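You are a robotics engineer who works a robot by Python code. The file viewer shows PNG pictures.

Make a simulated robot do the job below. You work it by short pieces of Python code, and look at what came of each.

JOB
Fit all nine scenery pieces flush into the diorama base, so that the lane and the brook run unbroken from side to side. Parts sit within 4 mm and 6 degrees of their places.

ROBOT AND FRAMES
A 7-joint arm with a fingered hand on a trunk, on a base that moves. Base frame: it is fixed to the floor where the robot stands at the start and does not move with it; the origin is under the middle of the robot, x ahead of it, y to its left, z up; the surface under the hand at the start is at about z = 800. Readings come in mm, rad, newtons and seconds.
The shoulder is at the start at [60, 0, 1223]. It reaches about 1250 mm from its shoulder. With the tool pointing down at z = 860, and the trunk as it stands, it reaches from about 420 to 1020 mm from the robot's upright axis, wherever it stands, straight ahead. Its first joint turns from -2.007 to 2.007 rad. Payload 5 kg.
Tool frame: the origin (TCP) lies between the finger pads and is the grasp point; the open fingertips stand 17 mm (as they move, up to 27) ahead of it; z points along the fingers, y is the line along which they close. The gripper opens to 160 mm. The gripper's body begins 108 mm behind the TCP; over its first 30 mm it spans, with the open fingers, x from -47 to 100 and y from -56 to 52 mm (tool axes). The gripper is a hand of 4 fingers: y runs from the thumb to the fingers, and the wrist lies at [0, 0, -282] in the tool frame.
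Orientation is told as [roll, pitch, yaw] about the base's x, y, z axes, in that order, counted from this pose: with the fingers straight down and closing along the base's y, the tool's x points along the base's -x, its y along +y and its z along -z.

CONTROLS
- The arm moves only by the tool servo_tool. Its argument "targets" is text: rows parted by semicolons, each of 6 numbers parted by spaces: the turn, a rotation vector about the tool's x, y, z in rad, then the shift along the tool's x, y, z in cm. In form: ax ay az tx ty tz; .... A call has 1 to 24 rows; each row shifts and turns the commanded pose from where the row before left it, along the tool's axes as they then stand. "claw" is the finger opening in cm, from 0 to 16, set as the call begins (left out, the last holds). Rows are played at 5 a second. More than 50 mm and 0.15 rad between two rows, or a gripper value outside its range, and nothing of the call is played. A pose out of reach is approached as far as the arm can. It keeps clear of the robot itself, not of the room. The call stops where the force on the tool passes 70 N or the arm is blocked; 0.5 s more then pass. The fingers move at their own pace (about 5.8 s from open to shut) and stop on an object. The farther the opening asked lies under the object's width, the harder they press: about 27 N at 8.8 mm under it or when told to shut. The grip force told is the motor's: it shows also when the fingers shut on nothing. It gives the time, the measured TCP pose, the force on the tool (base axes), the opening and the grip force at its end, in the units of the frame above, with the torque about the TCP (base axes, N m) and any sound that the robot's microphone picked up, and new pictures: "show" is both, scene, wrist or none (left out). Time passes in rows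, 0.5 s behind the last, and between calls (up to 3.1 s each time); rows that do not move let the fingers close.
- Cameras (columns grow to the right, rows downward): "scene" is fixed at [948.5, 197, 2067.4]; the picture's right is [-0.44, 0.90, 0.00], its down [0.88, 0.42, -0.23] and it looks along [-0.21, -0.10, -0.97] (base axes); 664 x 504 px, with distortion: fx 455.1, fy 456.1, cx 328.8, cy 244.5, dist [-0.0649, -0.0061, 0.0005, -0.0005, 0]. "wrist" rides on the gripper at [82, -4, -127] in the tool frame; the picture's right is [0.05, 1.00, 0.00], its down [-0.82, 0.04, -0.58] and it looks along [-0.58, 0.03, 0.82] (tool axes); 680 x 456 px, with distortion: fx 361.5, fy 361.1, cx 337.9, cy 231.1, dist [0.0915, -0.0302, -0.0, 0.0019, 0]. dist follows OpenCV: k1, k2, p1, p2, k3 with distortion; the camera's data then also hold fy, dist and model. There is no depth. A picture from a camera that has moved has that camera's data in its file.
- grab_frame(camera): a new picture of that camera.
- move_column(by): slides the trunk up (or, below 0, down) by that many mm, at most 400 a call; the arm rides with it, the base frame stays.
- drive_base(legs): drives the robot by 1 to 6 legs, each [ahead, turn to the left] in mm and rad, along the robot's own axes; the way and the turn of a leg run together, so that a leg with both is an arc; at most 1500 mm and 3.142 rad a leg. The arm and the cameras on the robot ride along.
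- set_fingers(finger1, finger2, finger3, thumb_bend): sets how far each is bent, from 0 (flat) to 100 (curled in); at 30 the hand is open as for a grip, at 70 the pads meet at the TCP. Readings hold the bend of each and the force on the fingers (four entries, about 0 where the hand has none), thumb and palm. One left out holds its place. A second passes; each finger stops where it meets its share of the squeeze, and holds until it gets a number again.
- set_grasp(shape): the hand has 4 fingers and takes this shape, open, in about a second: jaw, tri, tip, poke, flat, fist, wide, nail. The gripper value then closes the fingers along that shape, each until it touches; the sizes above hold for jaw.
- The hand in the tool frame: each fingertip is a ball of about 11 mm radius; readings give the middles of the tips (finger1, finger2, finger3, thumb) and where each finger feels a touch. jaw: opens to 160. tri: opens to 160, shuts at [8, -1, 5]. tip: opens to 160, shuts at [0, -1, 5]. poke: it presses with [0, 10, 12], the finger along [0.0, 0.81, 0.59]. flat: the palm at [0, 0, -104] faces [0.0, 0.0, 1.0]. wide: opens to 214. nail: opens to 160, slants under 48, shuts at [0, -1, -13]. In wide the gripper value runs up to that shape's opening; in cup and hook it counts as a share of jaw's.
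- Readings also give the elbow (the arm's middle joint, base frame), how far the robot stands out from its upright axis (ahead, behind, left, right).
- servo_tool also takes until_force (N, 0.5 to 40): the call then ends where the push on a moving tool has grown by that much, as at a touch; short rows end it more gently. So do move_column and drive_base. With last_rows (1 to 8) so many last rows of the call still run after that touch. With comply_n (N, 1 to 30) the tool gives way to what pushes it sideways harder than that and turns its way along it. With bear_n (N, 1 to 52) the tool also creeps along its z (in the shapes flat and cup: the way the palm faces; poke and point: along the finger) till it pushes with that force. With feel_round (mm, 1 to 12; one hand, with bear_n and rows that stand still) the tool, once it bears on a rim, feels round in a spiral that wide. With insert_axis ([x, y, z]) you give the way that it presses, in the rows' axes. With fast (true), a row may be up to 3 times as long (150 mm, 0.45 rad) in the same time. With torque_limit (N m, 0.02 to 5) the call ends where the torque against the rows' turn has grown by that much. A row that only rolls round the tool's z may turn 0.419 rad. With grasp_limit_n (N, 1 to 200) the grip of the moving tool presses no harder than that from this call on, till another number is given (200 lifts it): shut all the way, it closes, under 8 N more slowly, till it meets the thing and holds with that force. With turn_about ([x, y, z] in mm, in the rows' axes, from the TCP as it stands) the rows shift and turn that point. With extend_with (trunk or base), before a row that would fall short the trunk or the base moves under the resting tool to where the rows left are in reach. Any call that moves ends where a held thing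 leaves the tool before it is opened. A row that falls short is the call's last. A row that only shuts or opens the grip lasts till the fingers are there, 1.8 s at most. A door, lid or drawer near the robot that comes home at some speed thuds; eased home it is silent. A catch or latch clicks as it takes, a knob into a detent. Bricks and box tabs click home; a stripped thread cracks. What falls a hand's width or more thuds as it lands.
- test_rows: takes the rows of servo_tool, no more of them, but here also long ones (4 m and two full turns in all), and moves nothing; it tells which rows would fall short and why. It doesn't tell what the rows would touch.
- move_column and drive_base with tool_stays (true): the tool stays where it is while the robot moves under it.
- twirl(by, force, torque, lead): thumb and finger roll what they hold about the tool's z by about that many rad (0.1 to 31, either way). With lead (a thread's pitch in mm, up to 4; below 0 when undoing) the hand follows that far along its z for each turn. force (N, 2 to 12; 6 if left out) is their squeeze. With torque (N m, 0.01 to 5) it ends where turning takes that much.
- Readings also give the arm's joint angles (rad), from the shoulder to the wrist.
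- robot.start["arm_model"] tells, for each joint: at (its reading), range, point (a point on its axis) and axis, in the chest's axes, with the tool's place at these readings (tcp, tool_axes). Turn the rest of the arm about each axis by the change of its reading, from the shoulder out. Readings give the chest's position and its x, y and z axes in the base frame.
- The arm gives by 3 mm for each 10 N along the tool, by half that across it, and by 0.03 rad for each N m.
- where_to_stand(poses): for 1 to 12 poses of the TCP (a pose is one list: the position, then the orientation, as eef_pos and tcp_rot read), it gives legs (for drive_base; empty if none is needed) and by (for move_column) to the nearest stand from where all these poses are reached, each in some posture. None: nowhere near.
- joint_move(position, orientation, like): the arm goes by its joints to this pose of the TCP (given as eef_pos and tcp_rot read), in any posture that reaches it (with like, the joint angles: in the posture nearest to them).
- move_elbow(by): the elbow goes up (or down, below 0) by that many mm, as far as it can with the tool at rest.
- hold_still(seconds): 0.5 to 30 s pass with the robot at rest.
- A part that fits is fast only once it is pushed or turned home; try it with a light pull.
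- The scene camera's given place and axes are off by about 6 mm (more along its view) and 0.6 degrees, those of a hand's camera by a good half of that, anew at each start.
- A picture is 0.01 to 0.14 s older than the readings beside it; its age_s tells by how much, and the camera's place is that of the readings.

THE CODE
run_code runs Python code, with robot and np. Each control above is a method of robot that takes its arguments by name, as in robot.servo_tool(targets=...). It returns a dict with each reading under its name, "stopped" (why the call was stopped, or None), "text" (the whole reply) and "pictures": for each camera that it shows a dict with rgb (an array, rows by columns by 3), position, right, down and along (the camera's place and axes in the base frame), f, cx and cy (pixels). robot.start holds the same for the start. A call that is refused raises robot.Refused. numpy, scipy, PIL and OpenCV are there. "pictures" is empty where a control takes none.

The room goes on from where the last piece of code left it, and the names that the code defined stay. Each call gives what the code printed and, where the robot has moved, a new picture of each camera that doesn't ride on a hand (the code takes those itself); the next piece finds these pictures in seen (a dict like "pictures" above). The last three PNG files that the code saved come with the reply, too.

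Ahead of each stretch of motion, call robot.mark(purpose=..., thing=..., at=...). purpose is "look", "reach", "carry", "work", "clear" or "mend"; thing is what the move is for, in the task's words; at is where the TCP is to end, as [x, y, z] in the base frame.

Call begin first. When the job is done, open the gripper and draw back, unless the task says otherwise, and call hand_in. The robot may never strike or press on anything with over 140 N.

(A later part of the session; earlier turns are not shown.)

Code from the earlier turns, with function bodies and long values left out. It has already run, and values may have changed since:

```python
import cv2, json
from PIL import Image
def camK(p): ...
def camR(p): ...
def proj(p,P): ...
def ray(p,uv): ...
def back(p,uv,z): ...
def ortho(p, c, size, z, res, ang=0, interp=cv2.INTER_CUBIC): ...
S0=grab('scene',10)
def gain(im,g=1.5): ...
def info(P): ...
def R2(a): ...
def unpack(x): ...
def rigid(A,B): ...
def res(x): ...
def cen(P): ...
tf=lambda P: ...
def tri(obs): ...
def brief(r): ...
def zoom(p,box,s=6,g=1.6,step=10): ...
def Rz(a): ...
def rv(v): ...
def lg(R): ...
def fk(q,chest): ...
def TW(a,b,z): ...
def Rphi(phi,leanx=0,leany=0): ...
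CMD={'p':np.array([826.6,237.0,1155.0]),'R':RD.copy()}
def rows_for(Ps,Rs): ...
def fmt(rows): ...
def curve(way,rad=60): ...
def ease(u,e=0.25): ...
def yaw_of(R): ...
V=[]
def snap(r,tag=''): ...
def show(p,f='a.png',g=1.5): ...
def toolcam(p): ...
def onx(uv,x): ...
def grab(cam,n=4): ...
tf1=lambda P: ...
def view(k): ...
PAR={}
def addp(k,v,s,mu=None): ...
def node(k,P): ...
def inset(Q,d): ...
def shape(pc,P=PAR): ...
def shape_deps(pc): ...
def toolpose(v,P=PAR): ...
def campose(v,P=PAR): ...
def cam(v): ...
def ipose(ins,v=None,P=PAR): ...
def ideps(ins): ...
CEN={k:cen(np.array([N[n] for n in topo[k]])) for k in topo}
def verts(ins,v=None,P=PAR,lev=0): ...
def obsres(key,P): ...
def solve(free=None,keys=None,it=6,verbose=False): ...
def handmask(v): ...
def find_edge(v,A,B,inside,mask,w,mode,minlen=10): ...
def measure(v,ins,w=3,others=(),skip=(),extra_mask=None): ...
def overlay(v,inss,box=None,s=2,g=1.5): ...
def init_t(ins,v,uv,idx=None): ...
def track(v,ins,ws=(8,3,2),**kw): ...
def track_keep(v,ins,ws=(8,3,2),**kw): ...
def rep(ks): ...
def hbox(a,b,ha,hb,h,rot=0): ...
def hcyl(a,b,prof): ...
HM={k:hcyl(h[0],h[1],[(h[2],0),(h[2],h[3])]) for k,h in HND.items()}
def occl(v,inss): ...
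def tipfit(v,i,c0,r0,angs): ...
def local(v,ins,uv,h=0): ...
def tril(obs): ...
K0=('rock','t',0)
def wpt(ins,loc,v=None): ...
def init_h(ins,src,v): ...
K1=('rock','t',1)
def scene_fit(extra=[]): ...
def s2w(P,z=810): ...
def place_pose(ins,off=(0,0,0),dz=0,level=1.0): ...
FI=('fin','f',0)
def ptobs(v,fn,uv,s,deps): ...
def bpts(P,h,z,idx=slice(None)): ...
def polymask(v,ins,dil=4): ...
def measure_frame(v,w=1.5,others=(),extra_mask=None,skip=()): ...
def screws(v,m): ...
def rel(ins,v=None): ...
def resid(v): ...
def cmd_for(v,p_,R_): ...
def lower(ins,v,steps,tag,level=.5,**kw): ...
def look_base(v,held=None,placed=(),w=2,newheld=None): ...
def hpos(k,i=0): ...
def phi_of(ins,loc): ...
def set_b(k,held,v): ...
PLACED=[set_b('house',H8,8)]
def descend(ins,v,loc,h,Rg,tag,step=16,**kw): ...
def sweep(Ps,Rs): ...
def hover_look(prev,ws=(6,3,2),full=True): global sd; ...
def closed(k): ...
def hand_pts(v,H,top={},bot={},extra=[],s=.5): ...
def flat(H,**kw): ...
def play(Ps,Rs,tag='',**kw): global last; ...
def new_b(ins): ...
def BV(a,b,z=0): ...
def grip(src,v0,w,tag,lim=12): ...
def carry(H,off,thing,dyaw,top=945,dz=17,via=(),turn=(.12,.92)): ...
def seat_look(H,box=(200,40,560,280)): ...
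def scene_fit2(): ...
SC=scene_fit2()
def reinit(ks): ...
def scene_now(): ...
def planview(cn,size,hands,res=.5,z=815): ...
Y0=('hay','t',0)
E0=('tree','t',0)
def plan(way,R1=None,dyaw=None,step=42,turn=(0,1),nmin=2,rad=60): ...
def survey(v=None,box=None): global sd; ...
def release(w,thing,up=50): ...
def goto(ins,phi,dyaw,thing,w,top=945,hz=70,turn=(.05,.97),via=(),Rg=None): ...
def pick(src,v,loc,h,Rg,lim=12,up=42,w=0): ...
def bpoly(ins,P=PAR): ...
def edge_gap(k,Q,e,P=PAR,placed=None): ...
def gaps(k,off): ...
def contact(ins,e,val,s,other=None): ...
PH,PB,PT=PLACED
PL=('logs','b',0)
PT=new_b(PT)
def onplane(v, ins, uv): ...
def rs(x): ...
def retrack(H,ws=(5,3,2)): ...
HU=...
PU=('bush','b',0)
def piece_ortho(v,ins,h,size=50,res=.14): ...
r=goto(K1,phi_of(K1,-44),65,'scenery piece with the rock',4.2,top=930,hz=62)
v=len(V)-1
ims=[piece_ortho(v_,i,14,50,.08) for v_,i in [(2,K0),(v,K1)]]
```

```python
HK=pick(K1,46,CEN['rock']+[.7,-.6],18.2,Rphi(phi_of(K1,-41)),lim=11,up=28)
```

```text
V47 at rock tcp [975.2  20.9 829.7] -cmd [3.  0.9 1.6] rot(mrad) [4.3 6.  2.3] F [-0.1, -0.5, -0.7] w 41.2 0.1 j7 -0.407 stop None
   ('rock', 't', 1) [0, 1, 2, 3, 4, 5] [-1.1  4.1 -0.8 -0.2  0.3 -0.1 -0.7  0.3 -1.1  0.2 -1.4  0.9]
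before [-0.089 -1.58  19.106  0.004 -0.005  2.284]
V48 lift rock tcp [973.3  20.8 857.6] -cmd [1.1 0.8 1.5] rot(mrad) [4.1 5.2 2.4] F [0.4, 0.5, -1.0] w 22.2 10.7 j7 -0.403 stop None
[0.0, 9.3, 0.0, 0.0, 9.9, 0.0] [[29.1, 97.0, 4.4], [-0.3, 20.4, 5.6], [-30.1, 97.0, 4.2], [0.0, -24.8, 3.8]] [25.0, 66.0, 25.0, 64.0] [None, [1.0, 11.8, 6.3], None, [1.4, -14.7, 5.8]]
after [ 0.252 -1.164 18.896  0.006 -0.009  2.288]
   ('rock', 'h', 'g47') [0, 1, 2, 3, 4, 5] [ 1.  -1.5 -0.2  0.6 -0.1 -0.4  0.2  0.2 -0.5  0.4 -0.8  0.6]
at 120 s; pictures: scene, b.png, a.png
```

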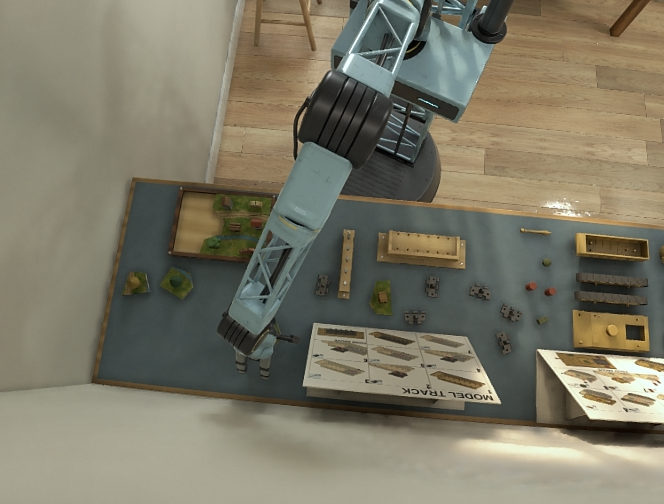

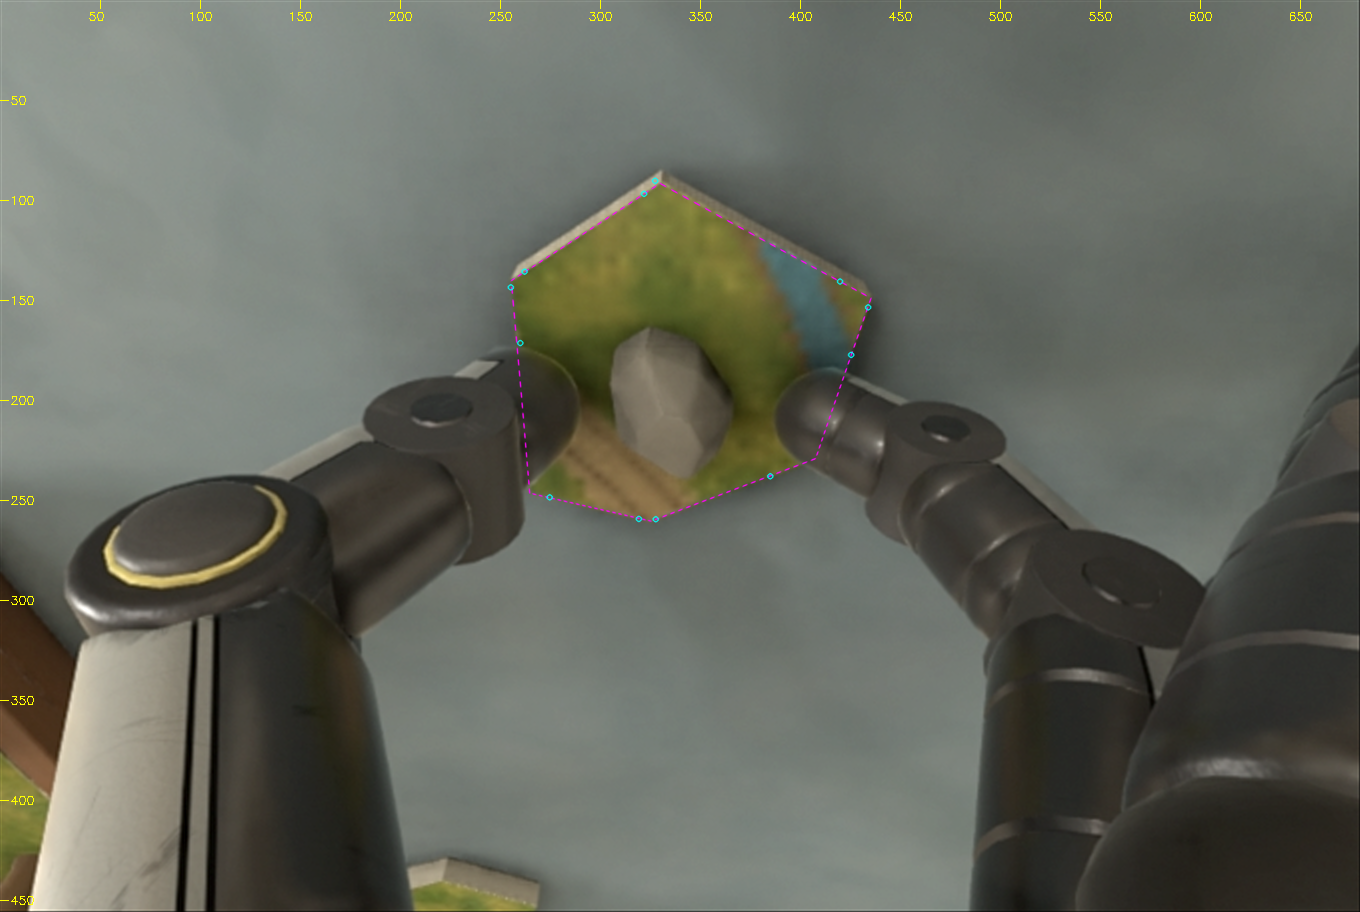

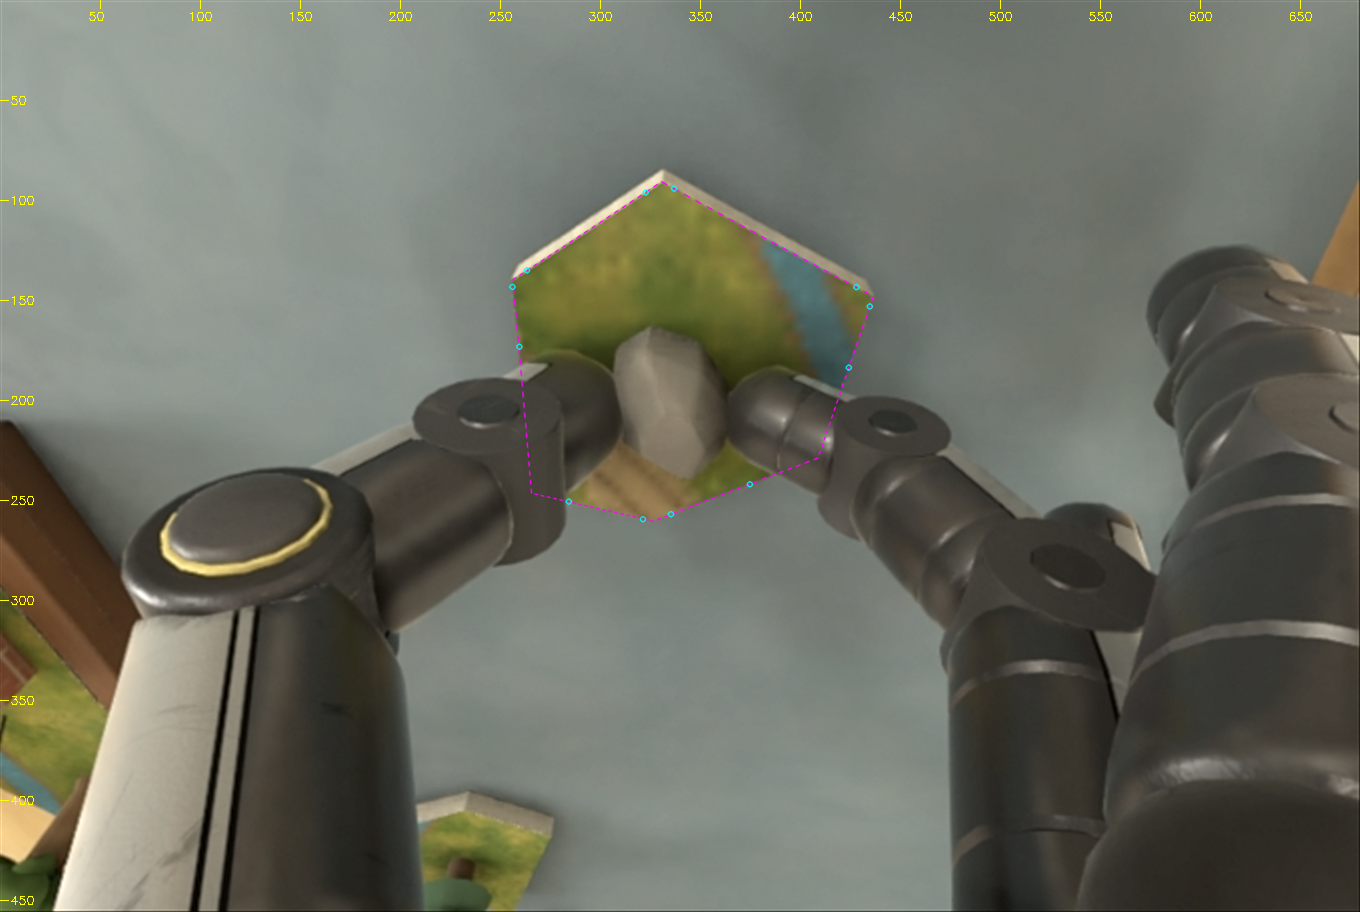

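```python
CMD['p']=CMD['p']+[1.3,-.6,1.0]
r=carry(HK,(-.7,-4,0),'scenery piece with the rock',-33,top=935,dz=17)
v,HK=hover_look(HK); print(); print(gaps('rock',(-.7,-4,0)),gaps('rock',(0,1.2,0)))
```

```text
17 rows
(picture still changing)
V49 hover rock tcp [ 772.2 -273.   859.5] -cmd [ 1.4  1.1 -0.4] rot(mrad) [1.5 4.8 3.4] F [-0.1, -0.5, -0.5] w 22.2 11.1 j7 -0.478 stop None
[0.1, 9.2, 0.0, 0.1, 9.9, 0.0] [[30.7, 95.0, 5.4], [-0.3, 20.4, 5.6], [-30.1, 97.0, 4.2], [0.0, -24.8, 3.8]] [27.0, 66.0, 25.0, 64.0]
   ('rock', 'h', 49) [0, 1, 2, 3, 4, 5] [ 2.6 -0.9 -0.7  0.7  0.5 -0.7  0.1  0.1 -0.3  0.5 -0.7  0.2]
   ('fin', 'f', 0) [0, 2, 3] [ 0.7  0.3 -1.  -0.4  0.7  1.6]
   ('fout', 'f', 0) [0, 2, 3] [-4.7 -2.4 -0.9 -0.   0.2  0.7]
   ('logs', 'b', 0) [1] [-1.6  0.1]
   ('bush', 'b', 0) [1, 2] [ 0.2  0.6 -2.5  0.3]
   screws [0] [-0.7  1.4]
in hand [ 0.26  -1.14  18.872  0.006 -0.004  2.292] ins [0.21]
rel [ 0.2  -4.01 15.81 -0.33  0.13  0.43]
house [0.48 0.41 0.15]; bales [-0.94  0.57 -0.01]; tower [-0.45  0.97  0.11]; logs [-0.43  0.61  0.14]; bush [ 0.75  0.59 -0.1 ]; 
[('tower', [3.42, 3.52]), ('logs', [5.0, 5.1]), ('bush', [3.69, 3.61])] [('tower', [0.57, 0.67]), ('logs', [-0.24, -0.15]), ('bush', [0.89, 0.8])]
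at 124 s; pictures: scene, a.png
```

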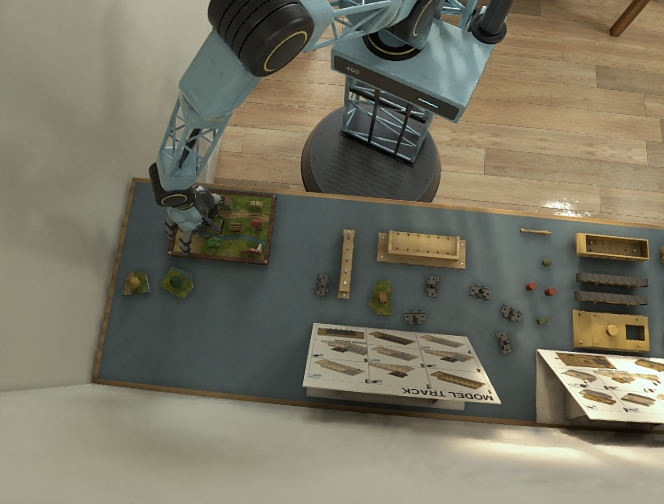

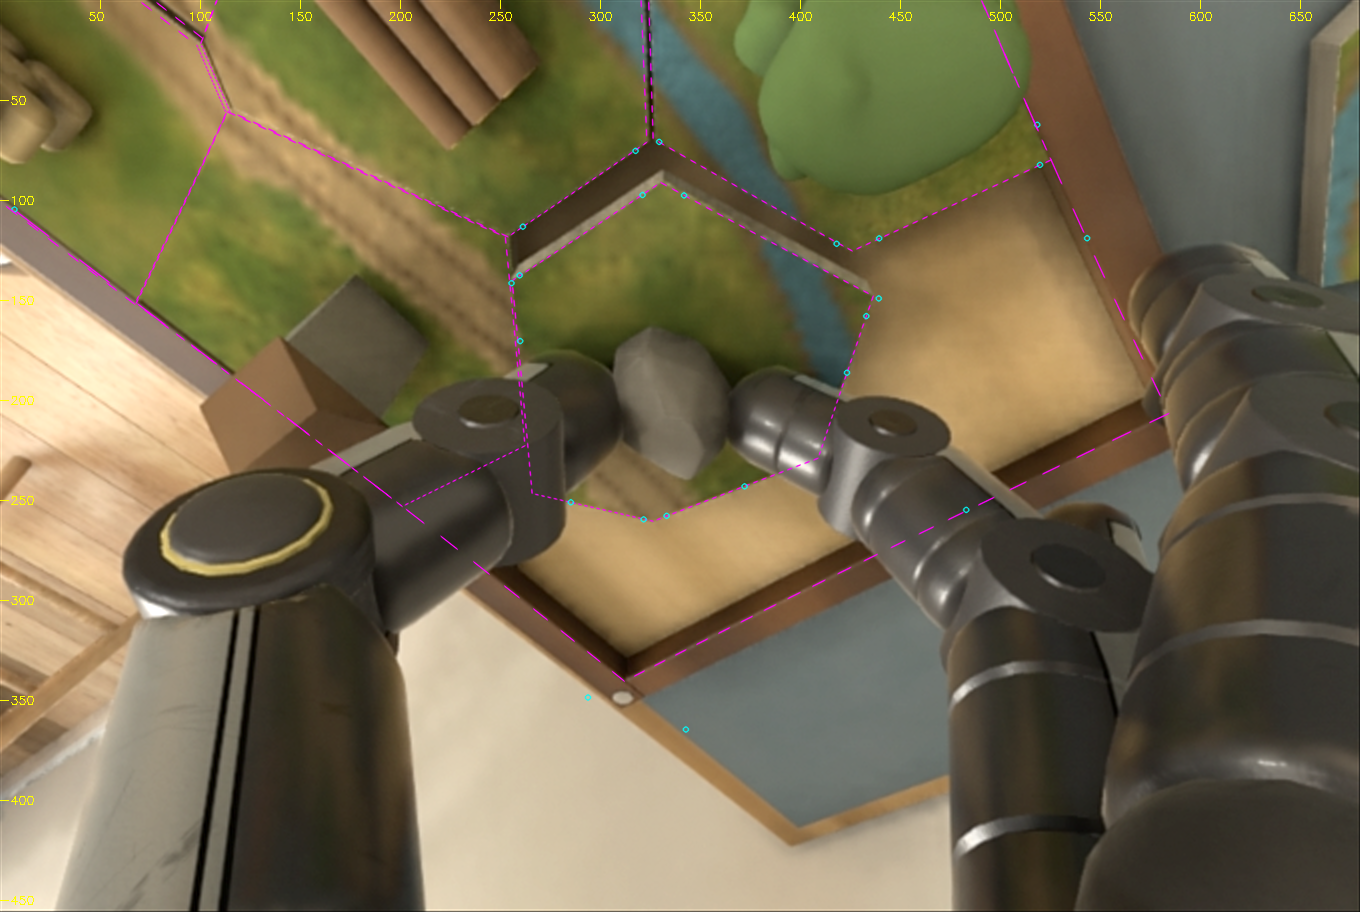

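```python
r=lower(HK,49,[(-.4,-4,0,12),(-.4,-4,0,7.5),(-.3,-3.3,0,3.5),(-.1,-1.8,0,1.3),(.1,0.2,0,.5),(.2,1.8,0,0),(.2,2.8,0,-.7)],'rock down',until_force=5); print(r['finger forces'],r['fingertips'])
v,G=seat_look(HK,(170,40,530,290))
```

```text
V50 rock down tcp [ 769.3 -267.8  842.2] -cmd [ 1.1  0.  -1.2] rot(mrad) [ 2.7 -1.2  2.7] F [1.1, -3.0, 0.4] w 22.3 11.5 j7 -0.485 stop None
[0.0, 10.6, 0.2, 0.0, 9.4, 0.0] [[30.7, 95.0, 5.4], [-0.3, 20.4, 5.6], [-30.1, 97.0, 4.2], [0.0, -24.8, 3.8]]
rel [ 0.56  2.08  1.01 -1.19  0.23  0.1 ] in hand [ 1.221 -0.892 17.597  0.01  -0.024  2.294]
at 125 s; pictures: scene, a.png
```

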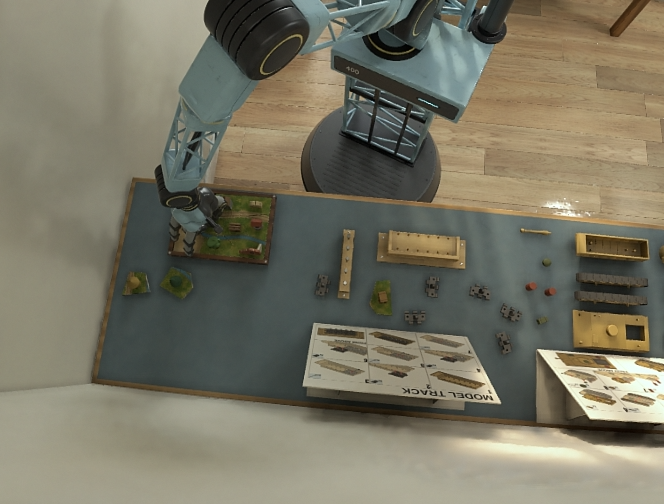

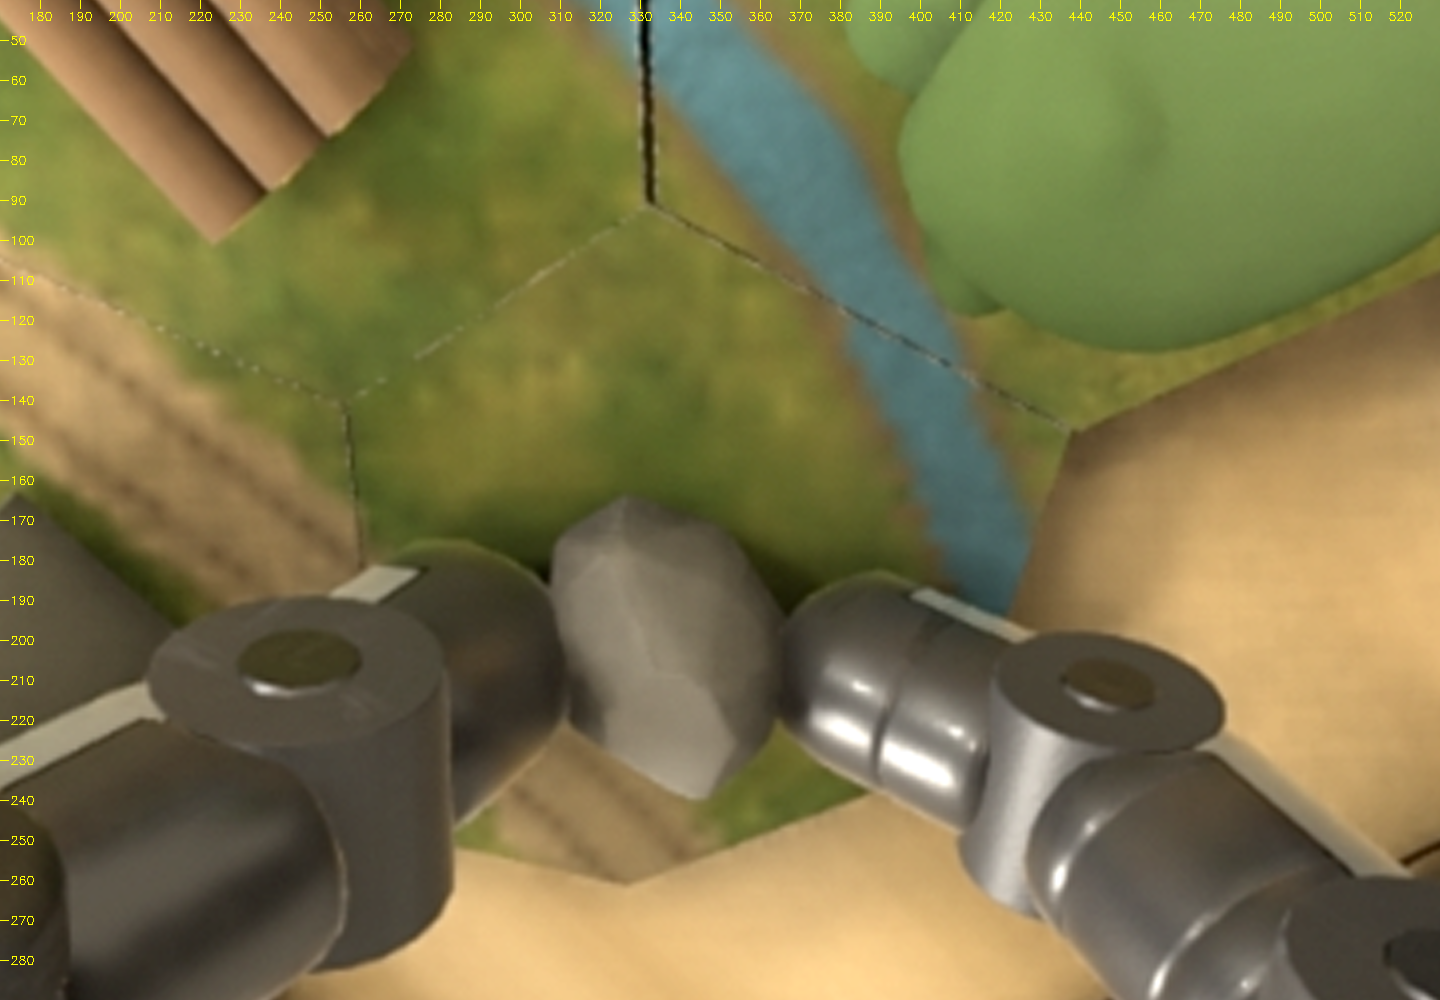

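```python
PK=('rock','b',0); addp(PK,[0,1,0],np.array([5,5,.04])); PLACED.append(PK); contact(PK,1,.15,.15,PL); contact(PK,0,.4,.15,PT); contact(PK,2,.45,.15,PU)
r=release(3.4,'scenery piece with the rock',up=62); v_rel=len(V)-1; survey()
HM['tree']=hcyl(*CEN['tree'],[(7,0),(19,15),(19,22),(4,62)])
print('table side edge',tf1(back(cam(27),[(257,398),(480,406)],800)),tf1(back(cam(6),[(268,405),(470,403)],800)))
print('skirting foot',tf1(back(cam(6),[(10,171),(190,166)],0)),tf1(back(cam(27),[(10,114),(220,131)],0)))
for z in (60,80,100): print('skirting top/wall',z,tf1(back(cam(6),[(10,190),(190,182)],z)))
Image.fromarray(np.hstack([zoom(V[46],(200,370,310,456),6,1.8),zoom(V[48],(180,370,290,456),6,1.8)])).save('a.png')
```

```text
V51 release tcp [ 768.7 -267.   904.3] -cmd [ 0.5  0.8 -1.1] rot(mrad) [4.4 0.8 3.5] F [-0.1, -0.6, -0.3] w 34.7 0.0 j7 -0.449 stop None
[0.0, 0.0, 0.1, 0.1, 0.0, 0.0] [2.0, 62.0, 3.0, 61.0]
   ('fout', 'f', 0) [0, 2, 3] [ 0.5  0.3  1.1 -1.2 -0.2 -0.6]
   ('bush', 'b', 0) [1] [-0.  -0.4]
   ('rock', 'b', 0) [3, 4, 5] [-0.   0.6  0.3 -0.6 -0.5  0.6]
   screws [0, 3] [-0.2  0.1  0.6  0.3]
house [0.51 0.38 0.15]; bales [-0.86  0.53 -0.01]; tower [-0.23  0.95  0.07]; logs [-0.34  0.67  0.14]; bush [ 0.57  0.6  -0.11]; rock [ 0.09  1.19 -0.04]; ins [0.23]
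table side edge [[ 498.1 -784.2]
 [ 745.3 -782.9]] [[ 498.9 -787.8]
 [ 772.8 -790.3]]
skirting foot [[-441.5 -789.3]
 [ 117.3 -791.2]] [[-292.6 -790.4]
 [ 255.4 -790.8]]
skirting top/wall 60 [[-418.3 -824.8]
 [ 129.6 -817.3]]
skirting top/wall 80 [[-397.8 -814.5]
 [ 139.3 -807.2]]
skirting top/wall 100 [[-377.3 -804.2]
 [ 149.  -797. ]]
at 128 s; pictures: scene, b.png, a.png
```

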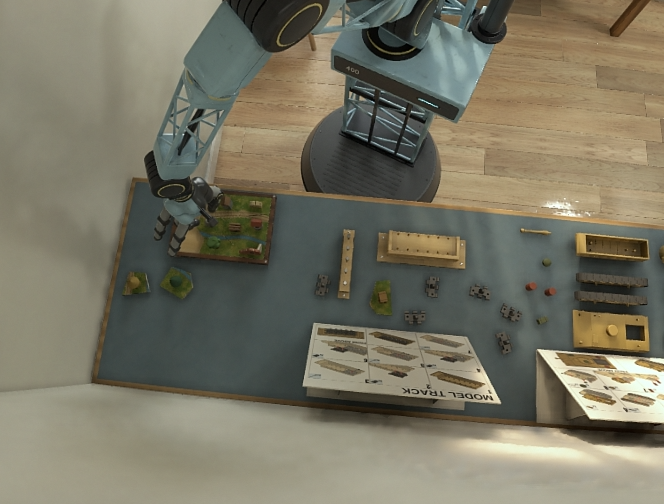

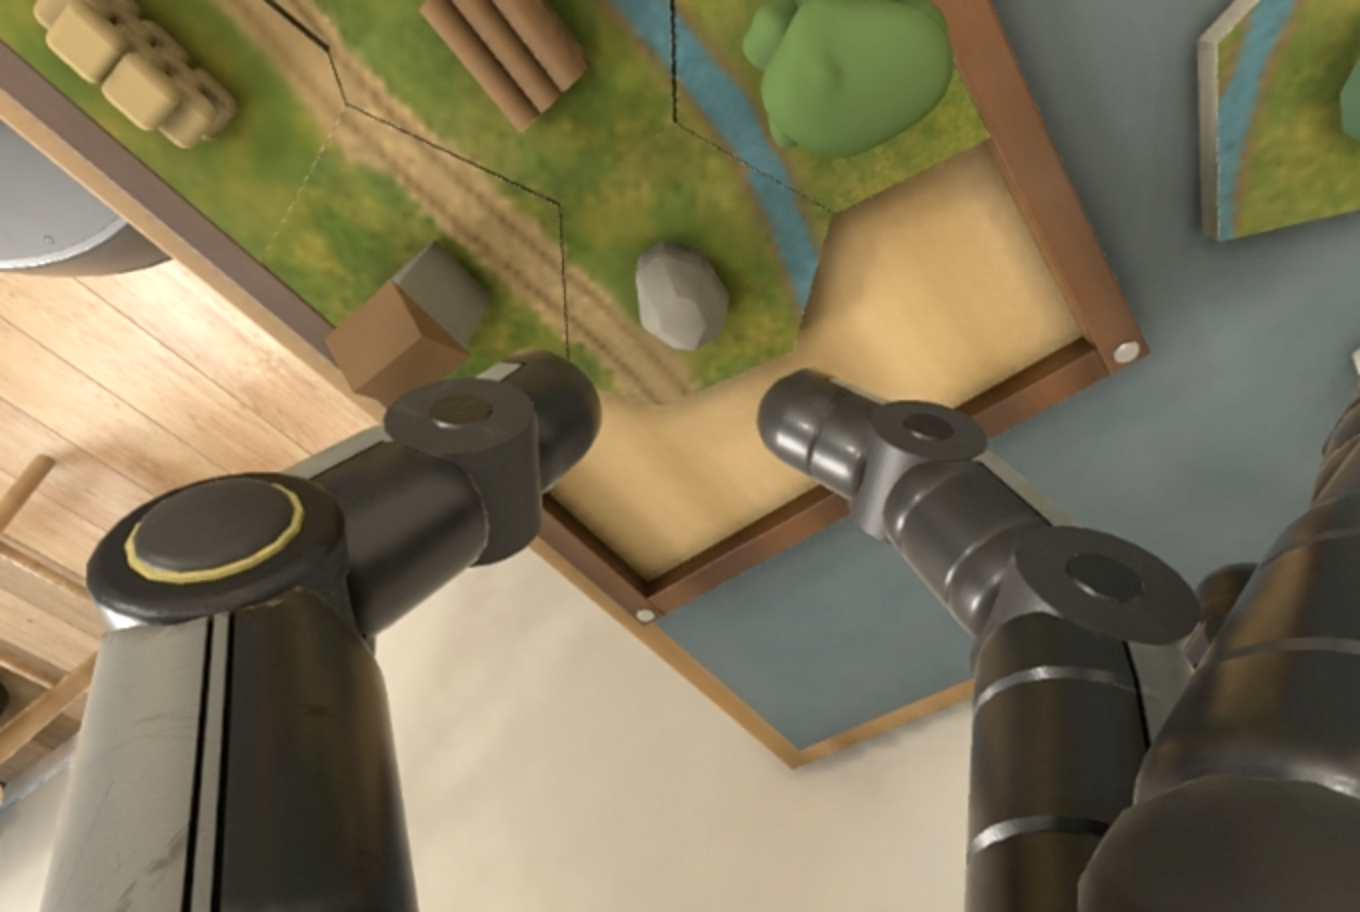

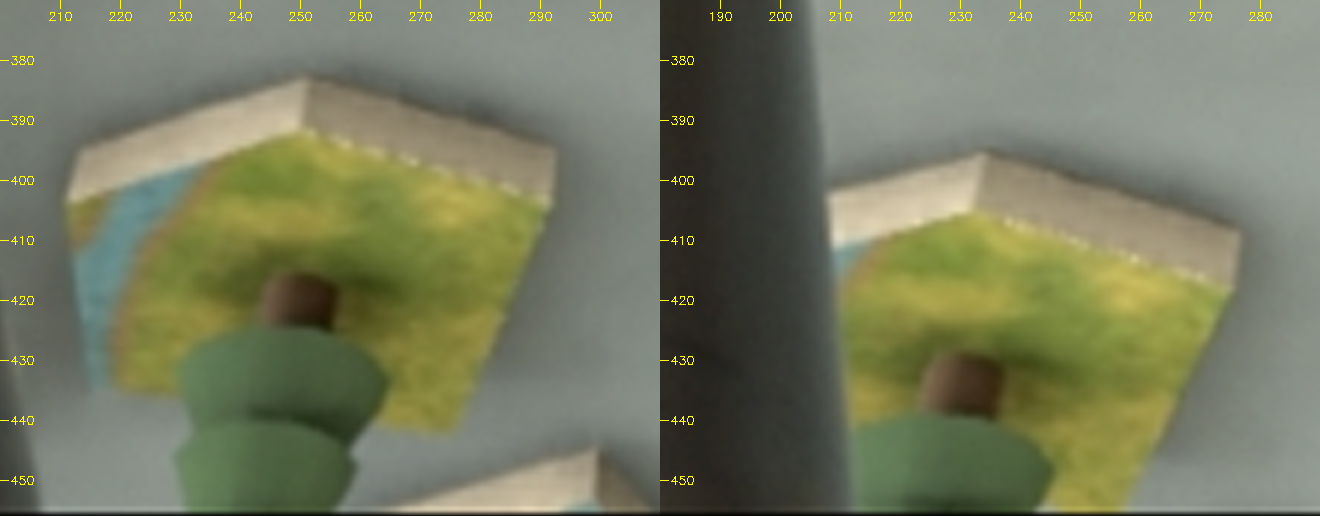

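```python
for v in (46,51): track_keep(v,E0,(5,2))
sd=solve(it=4); print(tf1(hpos('tree')),onplane(46,E0,[(229.5,432),(264.5,434),(229,446),(259,447.5),(233,444),(257,444)]))
r=goto(E0,-32,9,'scenery piece with the fir',4.8,top=925,hz=90)
v=len(V)-1; track_keep(v,E0,(6,3,2)); sd=solve(it=4); resid(v)
Image.fromarray(overlay(v,[E0,Y0])).save('a.png'); Image.fromarray(zoom(V[v],(280,100,400,210),8,1.9)).save('b.png')
```

```text
[ 798.4 -591.3] [[-16.9  13.8]
 [ 15.6  12.3]
 [-14.3  25.5]
 [ 12.6  24.2]
 [-11.2  23.5]
 [ 10.2  21.5]]
7 rows
(picture still changing)
(picture still changing)
V52 over tree tcp [ 957.  -270.1  899.4] -cmd [ 1.7  1.7 -0.3] rot(mrad) [ 2.   3.5 -2.2] F [0.7, 0.5, 0.3] w 48.4 0.0 j7 -0.37 stop None
   ('tree', 't', 0) [0, 1, 2, 3, 4] [-0.5 -1.5  0.7 -0.1  0.  -0.3 -0.8 -0.3 -0.2  0.1]
at 130 s; pictures: scene, a.png, b.png
```

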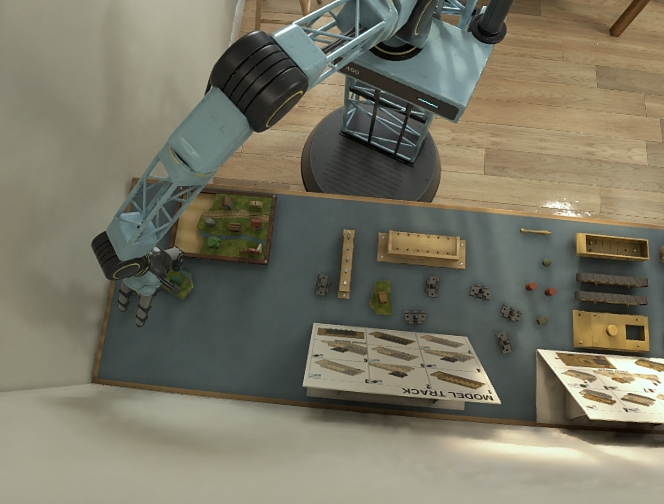

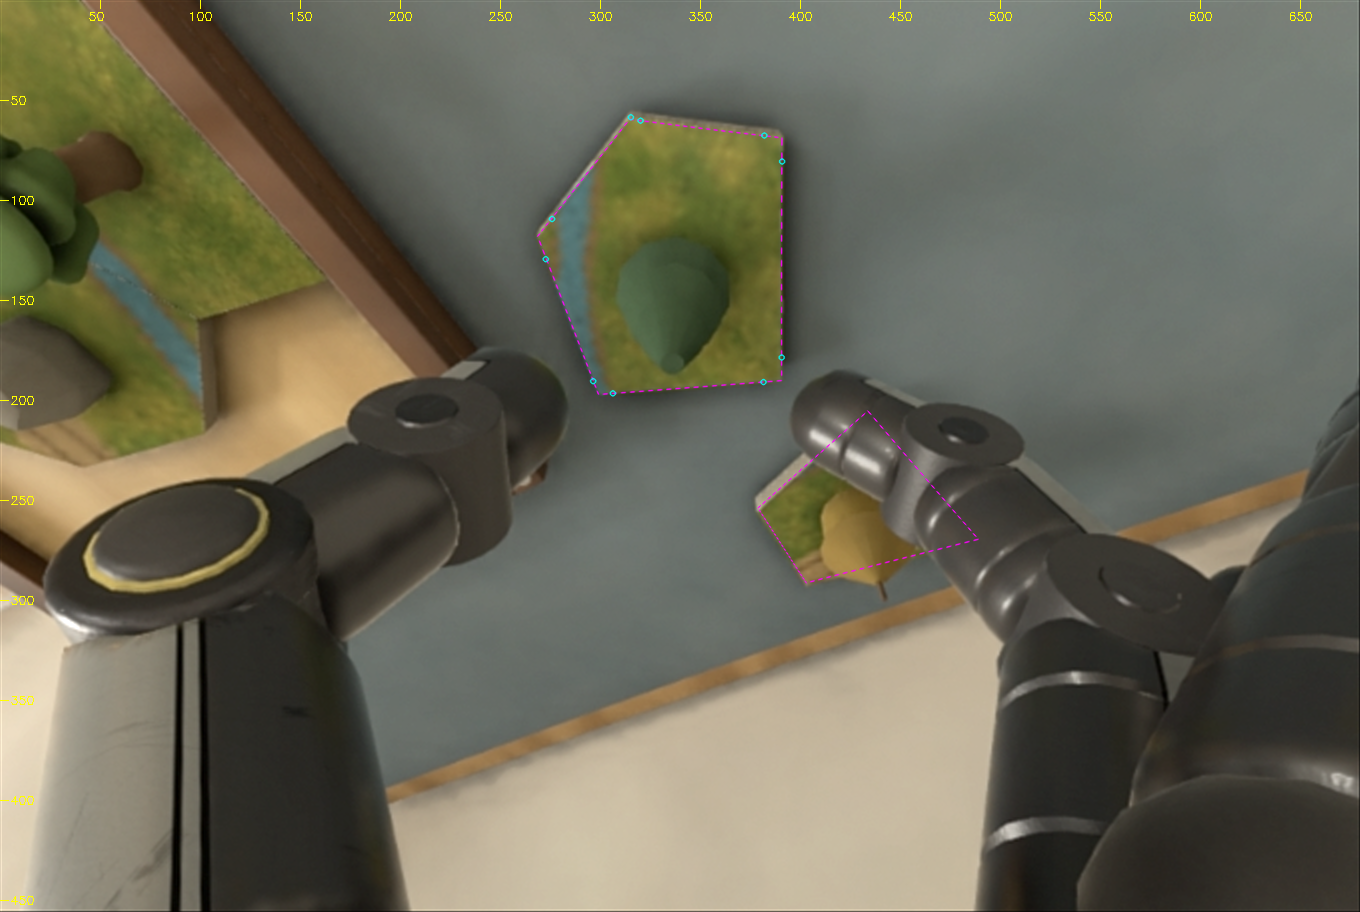

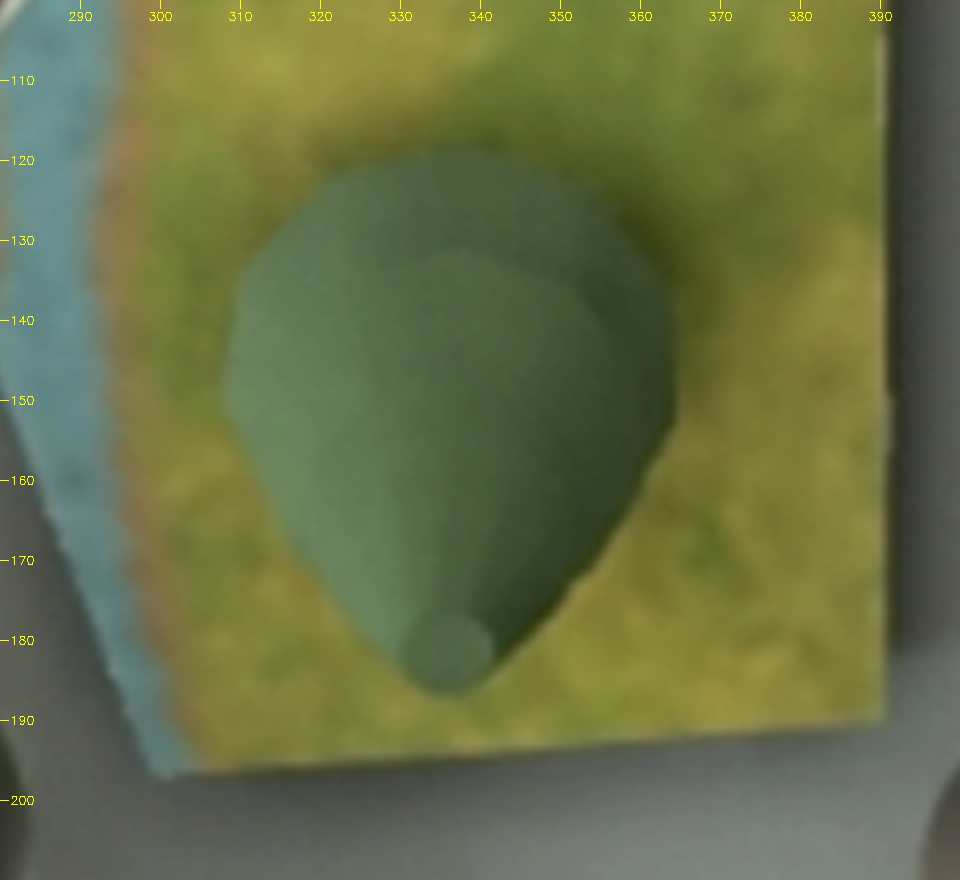

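```python
for h in (10,11,12,13,14,15):
    print(h,np.linalg.norm(local(52,E0,[(337.5,118),(323,122),(310,135),(363,138),(352.5,123.5)],h)[:,:2]-CEN['tree'],axis=1).round(1),np.linalg.norm(local(46,E0,[(248,424.3),(229.5,432),(264.5,434)],h)[:,:2]-CEN['tree'],axis=1).round(1))
print(CEN['tree'],cen(shape('tree')),onplane(52,E0,[(336,181.3)]))
```

```text
10 [15.8 16.  17.3 15.3 15.1] [ 9.5 19.3 16.4]
11 [16.1 16.2 17.4 15.3 15.4] [11.4 18.4 15.8]
12 [16.4 16.5 17.5 15.4 15.7] [13.4 17.7 15.5]
13 [16.7 16.7 17.5 15.4 15.9] [15.4 17.3 15.4]
14 [17.1 17.  17.6 15.5 16.2] [17.4 17.1 15.6]
15 [17.4 17.3 17.7 15.6 16.5] [19.4 17.1 16.1]
[ 57.12160656 -89.77970582] [ 56.33027781 -89.8432497 ] [[-0.6 56.4]]
at 130 s; pictures: none, as the robot has not moved
```

```python
HM['tree']=hcyl(*cen(shape('tree')),[(7,0),(18.5,13),(14.5,27),(4.5,57)]); HM['hay']=hcyl(*cen(shape('hay')),[(16,0),(19,18),(3,48)]); track_keep(52,Y0,(4,2))
HE=pick(E0,52,cen(shape('tree')),18.4,Rphi(-32),lim=11,up=26)
```

```text
V53 at tree tcp [ 953.3 -271.8  828.7] -cmd [ 0.6  1.4 -0.7] rot(mrad) [ 4.8  3.4 -4.2] F [0.1, -0.2, -0.6] w 48.4 0.0 j7 -0.394 stop None
   ('tree', 't', 0) [0, 1, 2, 3, 4] [ 0.2 -0.7  0.1 -0.6  0.5  0.2 -0.1 -0.6  0.4  0.4]
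before [ 1.094  2.303 18.668  0.001 -0.002  1.716]
V54 lift tree tcp [ 954.2 -271.9  853.8] -cmd [ 1.5  1.2 -1.6] rot(mrad) [4.4 2.1 4.8] F [-0.5, 0.4, -0.4] w 29.8 10.8 j7 -0.396 stop None
[0.0, 10.5, 0.1, 0.1, 9.2, 0.0] [[30.1, 98.1, 4.3], [0.4, 23.3, 6.0], [-29.6, 99.0, 3.0], [-0.5, -26.8, 4.4]] [24.0, 64.0, 23.0, 62.0] [None, [0.6, 15.8, 5.8], None, [-1.6, -18.1, 4.0]]
after [ 1.265  0.482 18.09   0.011  0.001  1.727]
   ('tree', 'h', 'g53') [0, 1, 2, 3, 4] [ 0.2 -0.4  0.7 -0.1 -0.4  0.2 -0.1  0.2 -0.2  0.1]
at 136 s; pictures: scene, b.png, a.png
```

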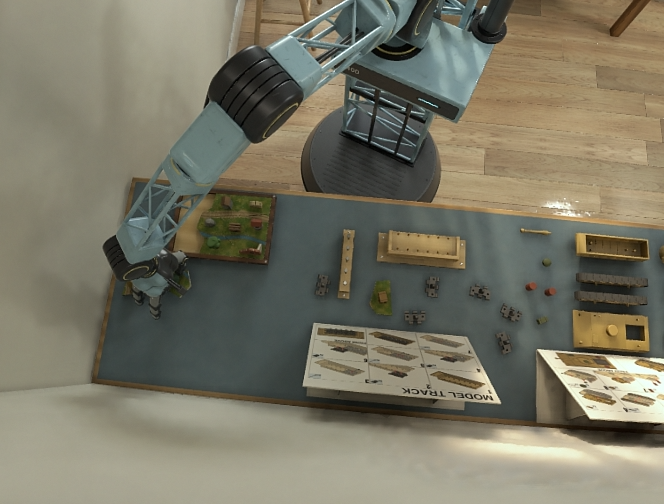

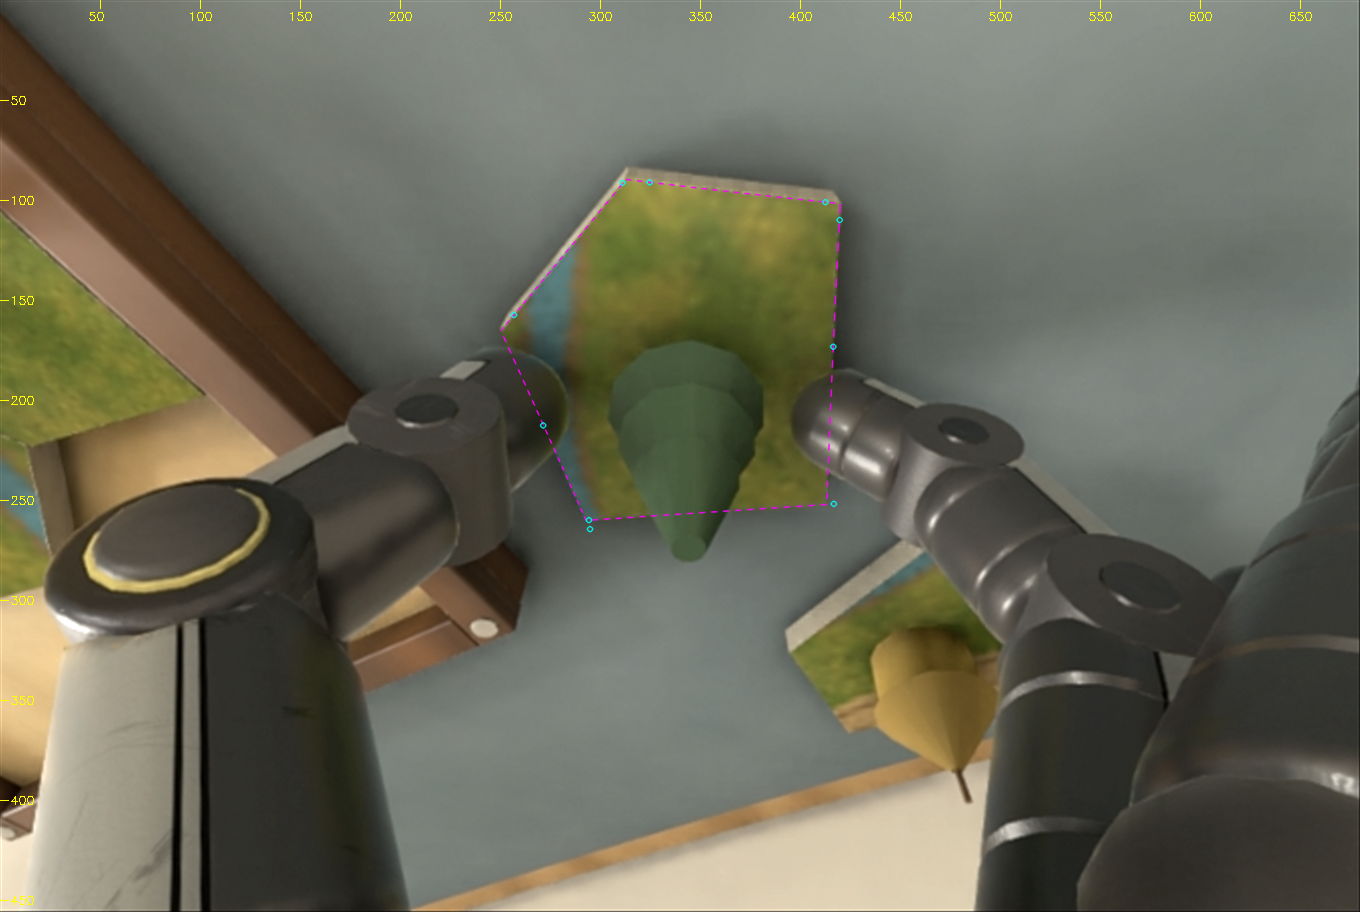

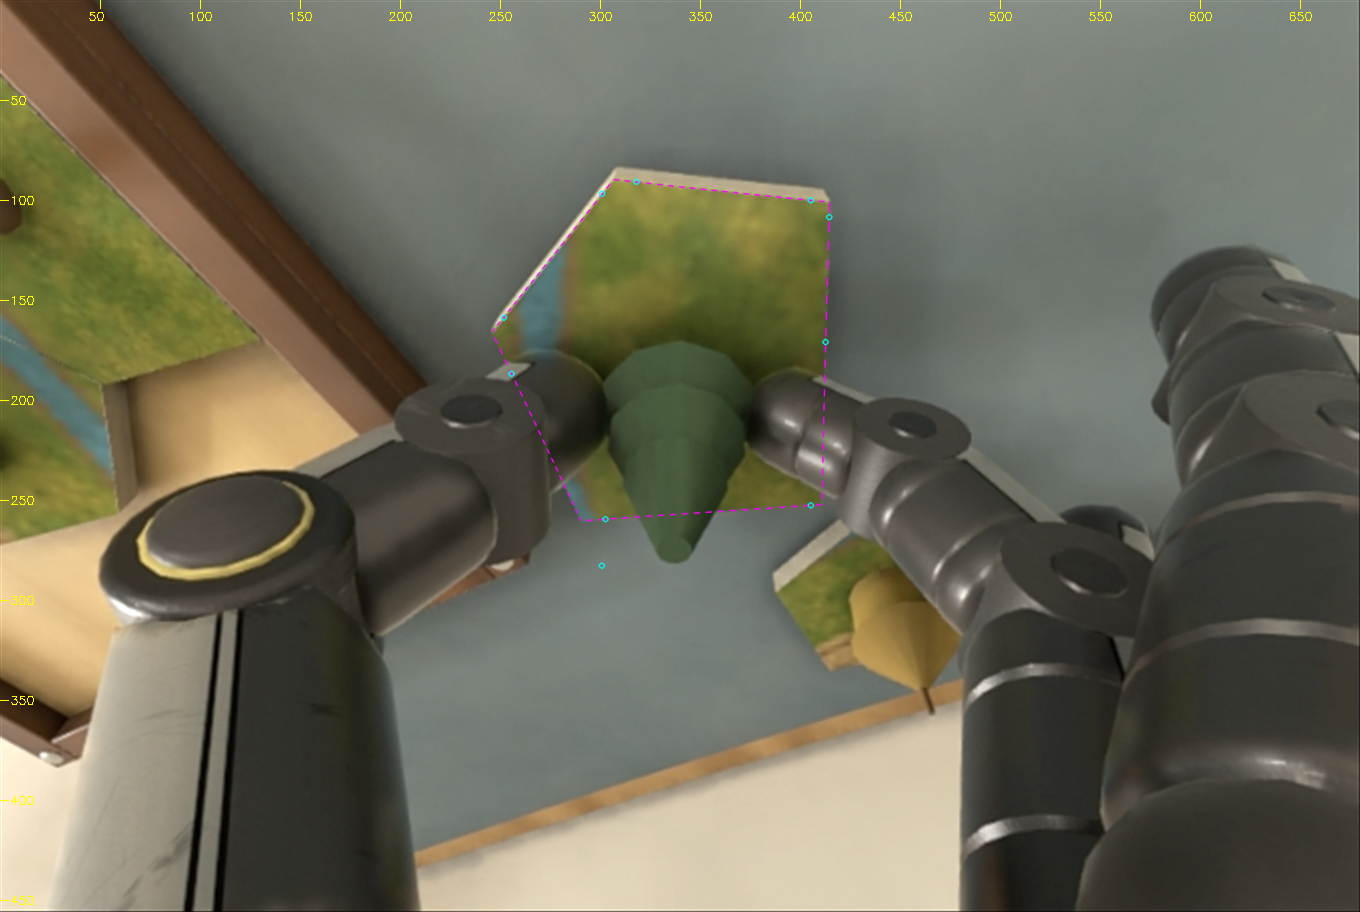

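```python
from scipy.optimize import minimize
def best_off(k):
    def g(x):
        Q=(shape(k)-CEN[k])@R2(np.radians(x[2])).T+CEN[k]+x[:2]
        return np.concatenate([a[1] for a in (edge_gap(k,Q,e) for e in range(len(Q))) if a])
    x=minimize(lambda x:np.log(np.exp(-6*g(x)).sum()),np.zeros(3),method='Nelder-Mead',options={'initial_simplex':np.r_[np.zeros((1,3)),np.eye(3)*.5]}).x
    print('best',x.round(2),gaps(k,x)); return x
for v in (53,54): track_keep(v,Y0,(4,2))
sd=solve(it=4); xo=best_off('tree')
CMD['p']=CMD['p']+[.6,0,-1.0]
r=carry(HE,xo,'scenery piece with the fir',24,top=885,dz=14.5)
v,HE=hover_look(HE); print(); xo=best_off('tree'); x=rel(HE,v); print(gaps('tree',x[[0,1,5]]))
Image.fromarray(overlay(v,[HE,FI]+PLACED,(200,30,520,290),4,1.8)).save('b.png')
```

```text
best [-0.45  0.24 -0.02] [('rock', [0.94, 0.96]), ('bush', [1.3, 1.23]), ('wall', [1.01, 1.04]), ('wall', [0.96, 0.98])]
6 rows
V55 hover tree tcp [ 837.7 -301.7  857.9] -cmd [-1.2  0.5  1.1] rot(mrad) [ 1.7 -2.  -1.7] F [-0.1, -0.5, -0.1] w 29.8 10.8 j7 -0.871 stop None
[0.0, 10.2, 0.0, 0.0, 9.1, 0.0] [[30.1, 98.1, 4.3], [0.4, 23.3, 6.0], [-29.6, 99.0, 3.0], [-0.5, -26.8, 4.4]] [24.0, 64.0, 23.0, 62.0]
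   ('tree', 'h', 55) [0, 1, 2, 3, 4] [ 0.6  0.3 -0.3 -1.5 -0.7  1.3  0.7 -0.6  0.6 -1.3]
   ('fin', 'f', 0) [0, 2] [-0.6 -1.7 -0.5 -0.5]
   ('fout', 'f', 0) [0, 2] [-0.3  0.   2.3 -1.4]
   ('tower', 'b', 1) [4] [-0.6 -0.3]
   ('bush', 'b', 0) [1] [ 0.3 -0.8]
   ('rock', 'b', 0) [4, 5] [ 0.4  0.6 -0.3  0.9]
in hand [ 1.123  0.686 18.298 -0.003 -0.008  1.725] ins [0.3]
rel [-1.37  0.7  15.11 -0.34  0.02 -0.27]
house [0.61 0.33 0.16]; bales [-0.69  0.5  -0.02]; tower [-0.09  0.98  0.04]; logs [-0.29  0.74  0.16]; bush [ 0.57  0.75 -0.07]; rock [ 0.29  1.42 -0.13]; 
best [-0.43  0.25 -0.05] [('rock', [0.99, 0.93]), ('bush', [1.28, 1.26]), ('wall', [1.0, 1.06]), ('wall', [0.95, 1.0])]
[('rock', [-0.05, 0.06]), ('bush', [0.97, 1.11]), ('wall', [1.8, 2.15]), ('wall', [1.28, 1.57])]
at 137 s; pictures: scene, a.png, b.png
```

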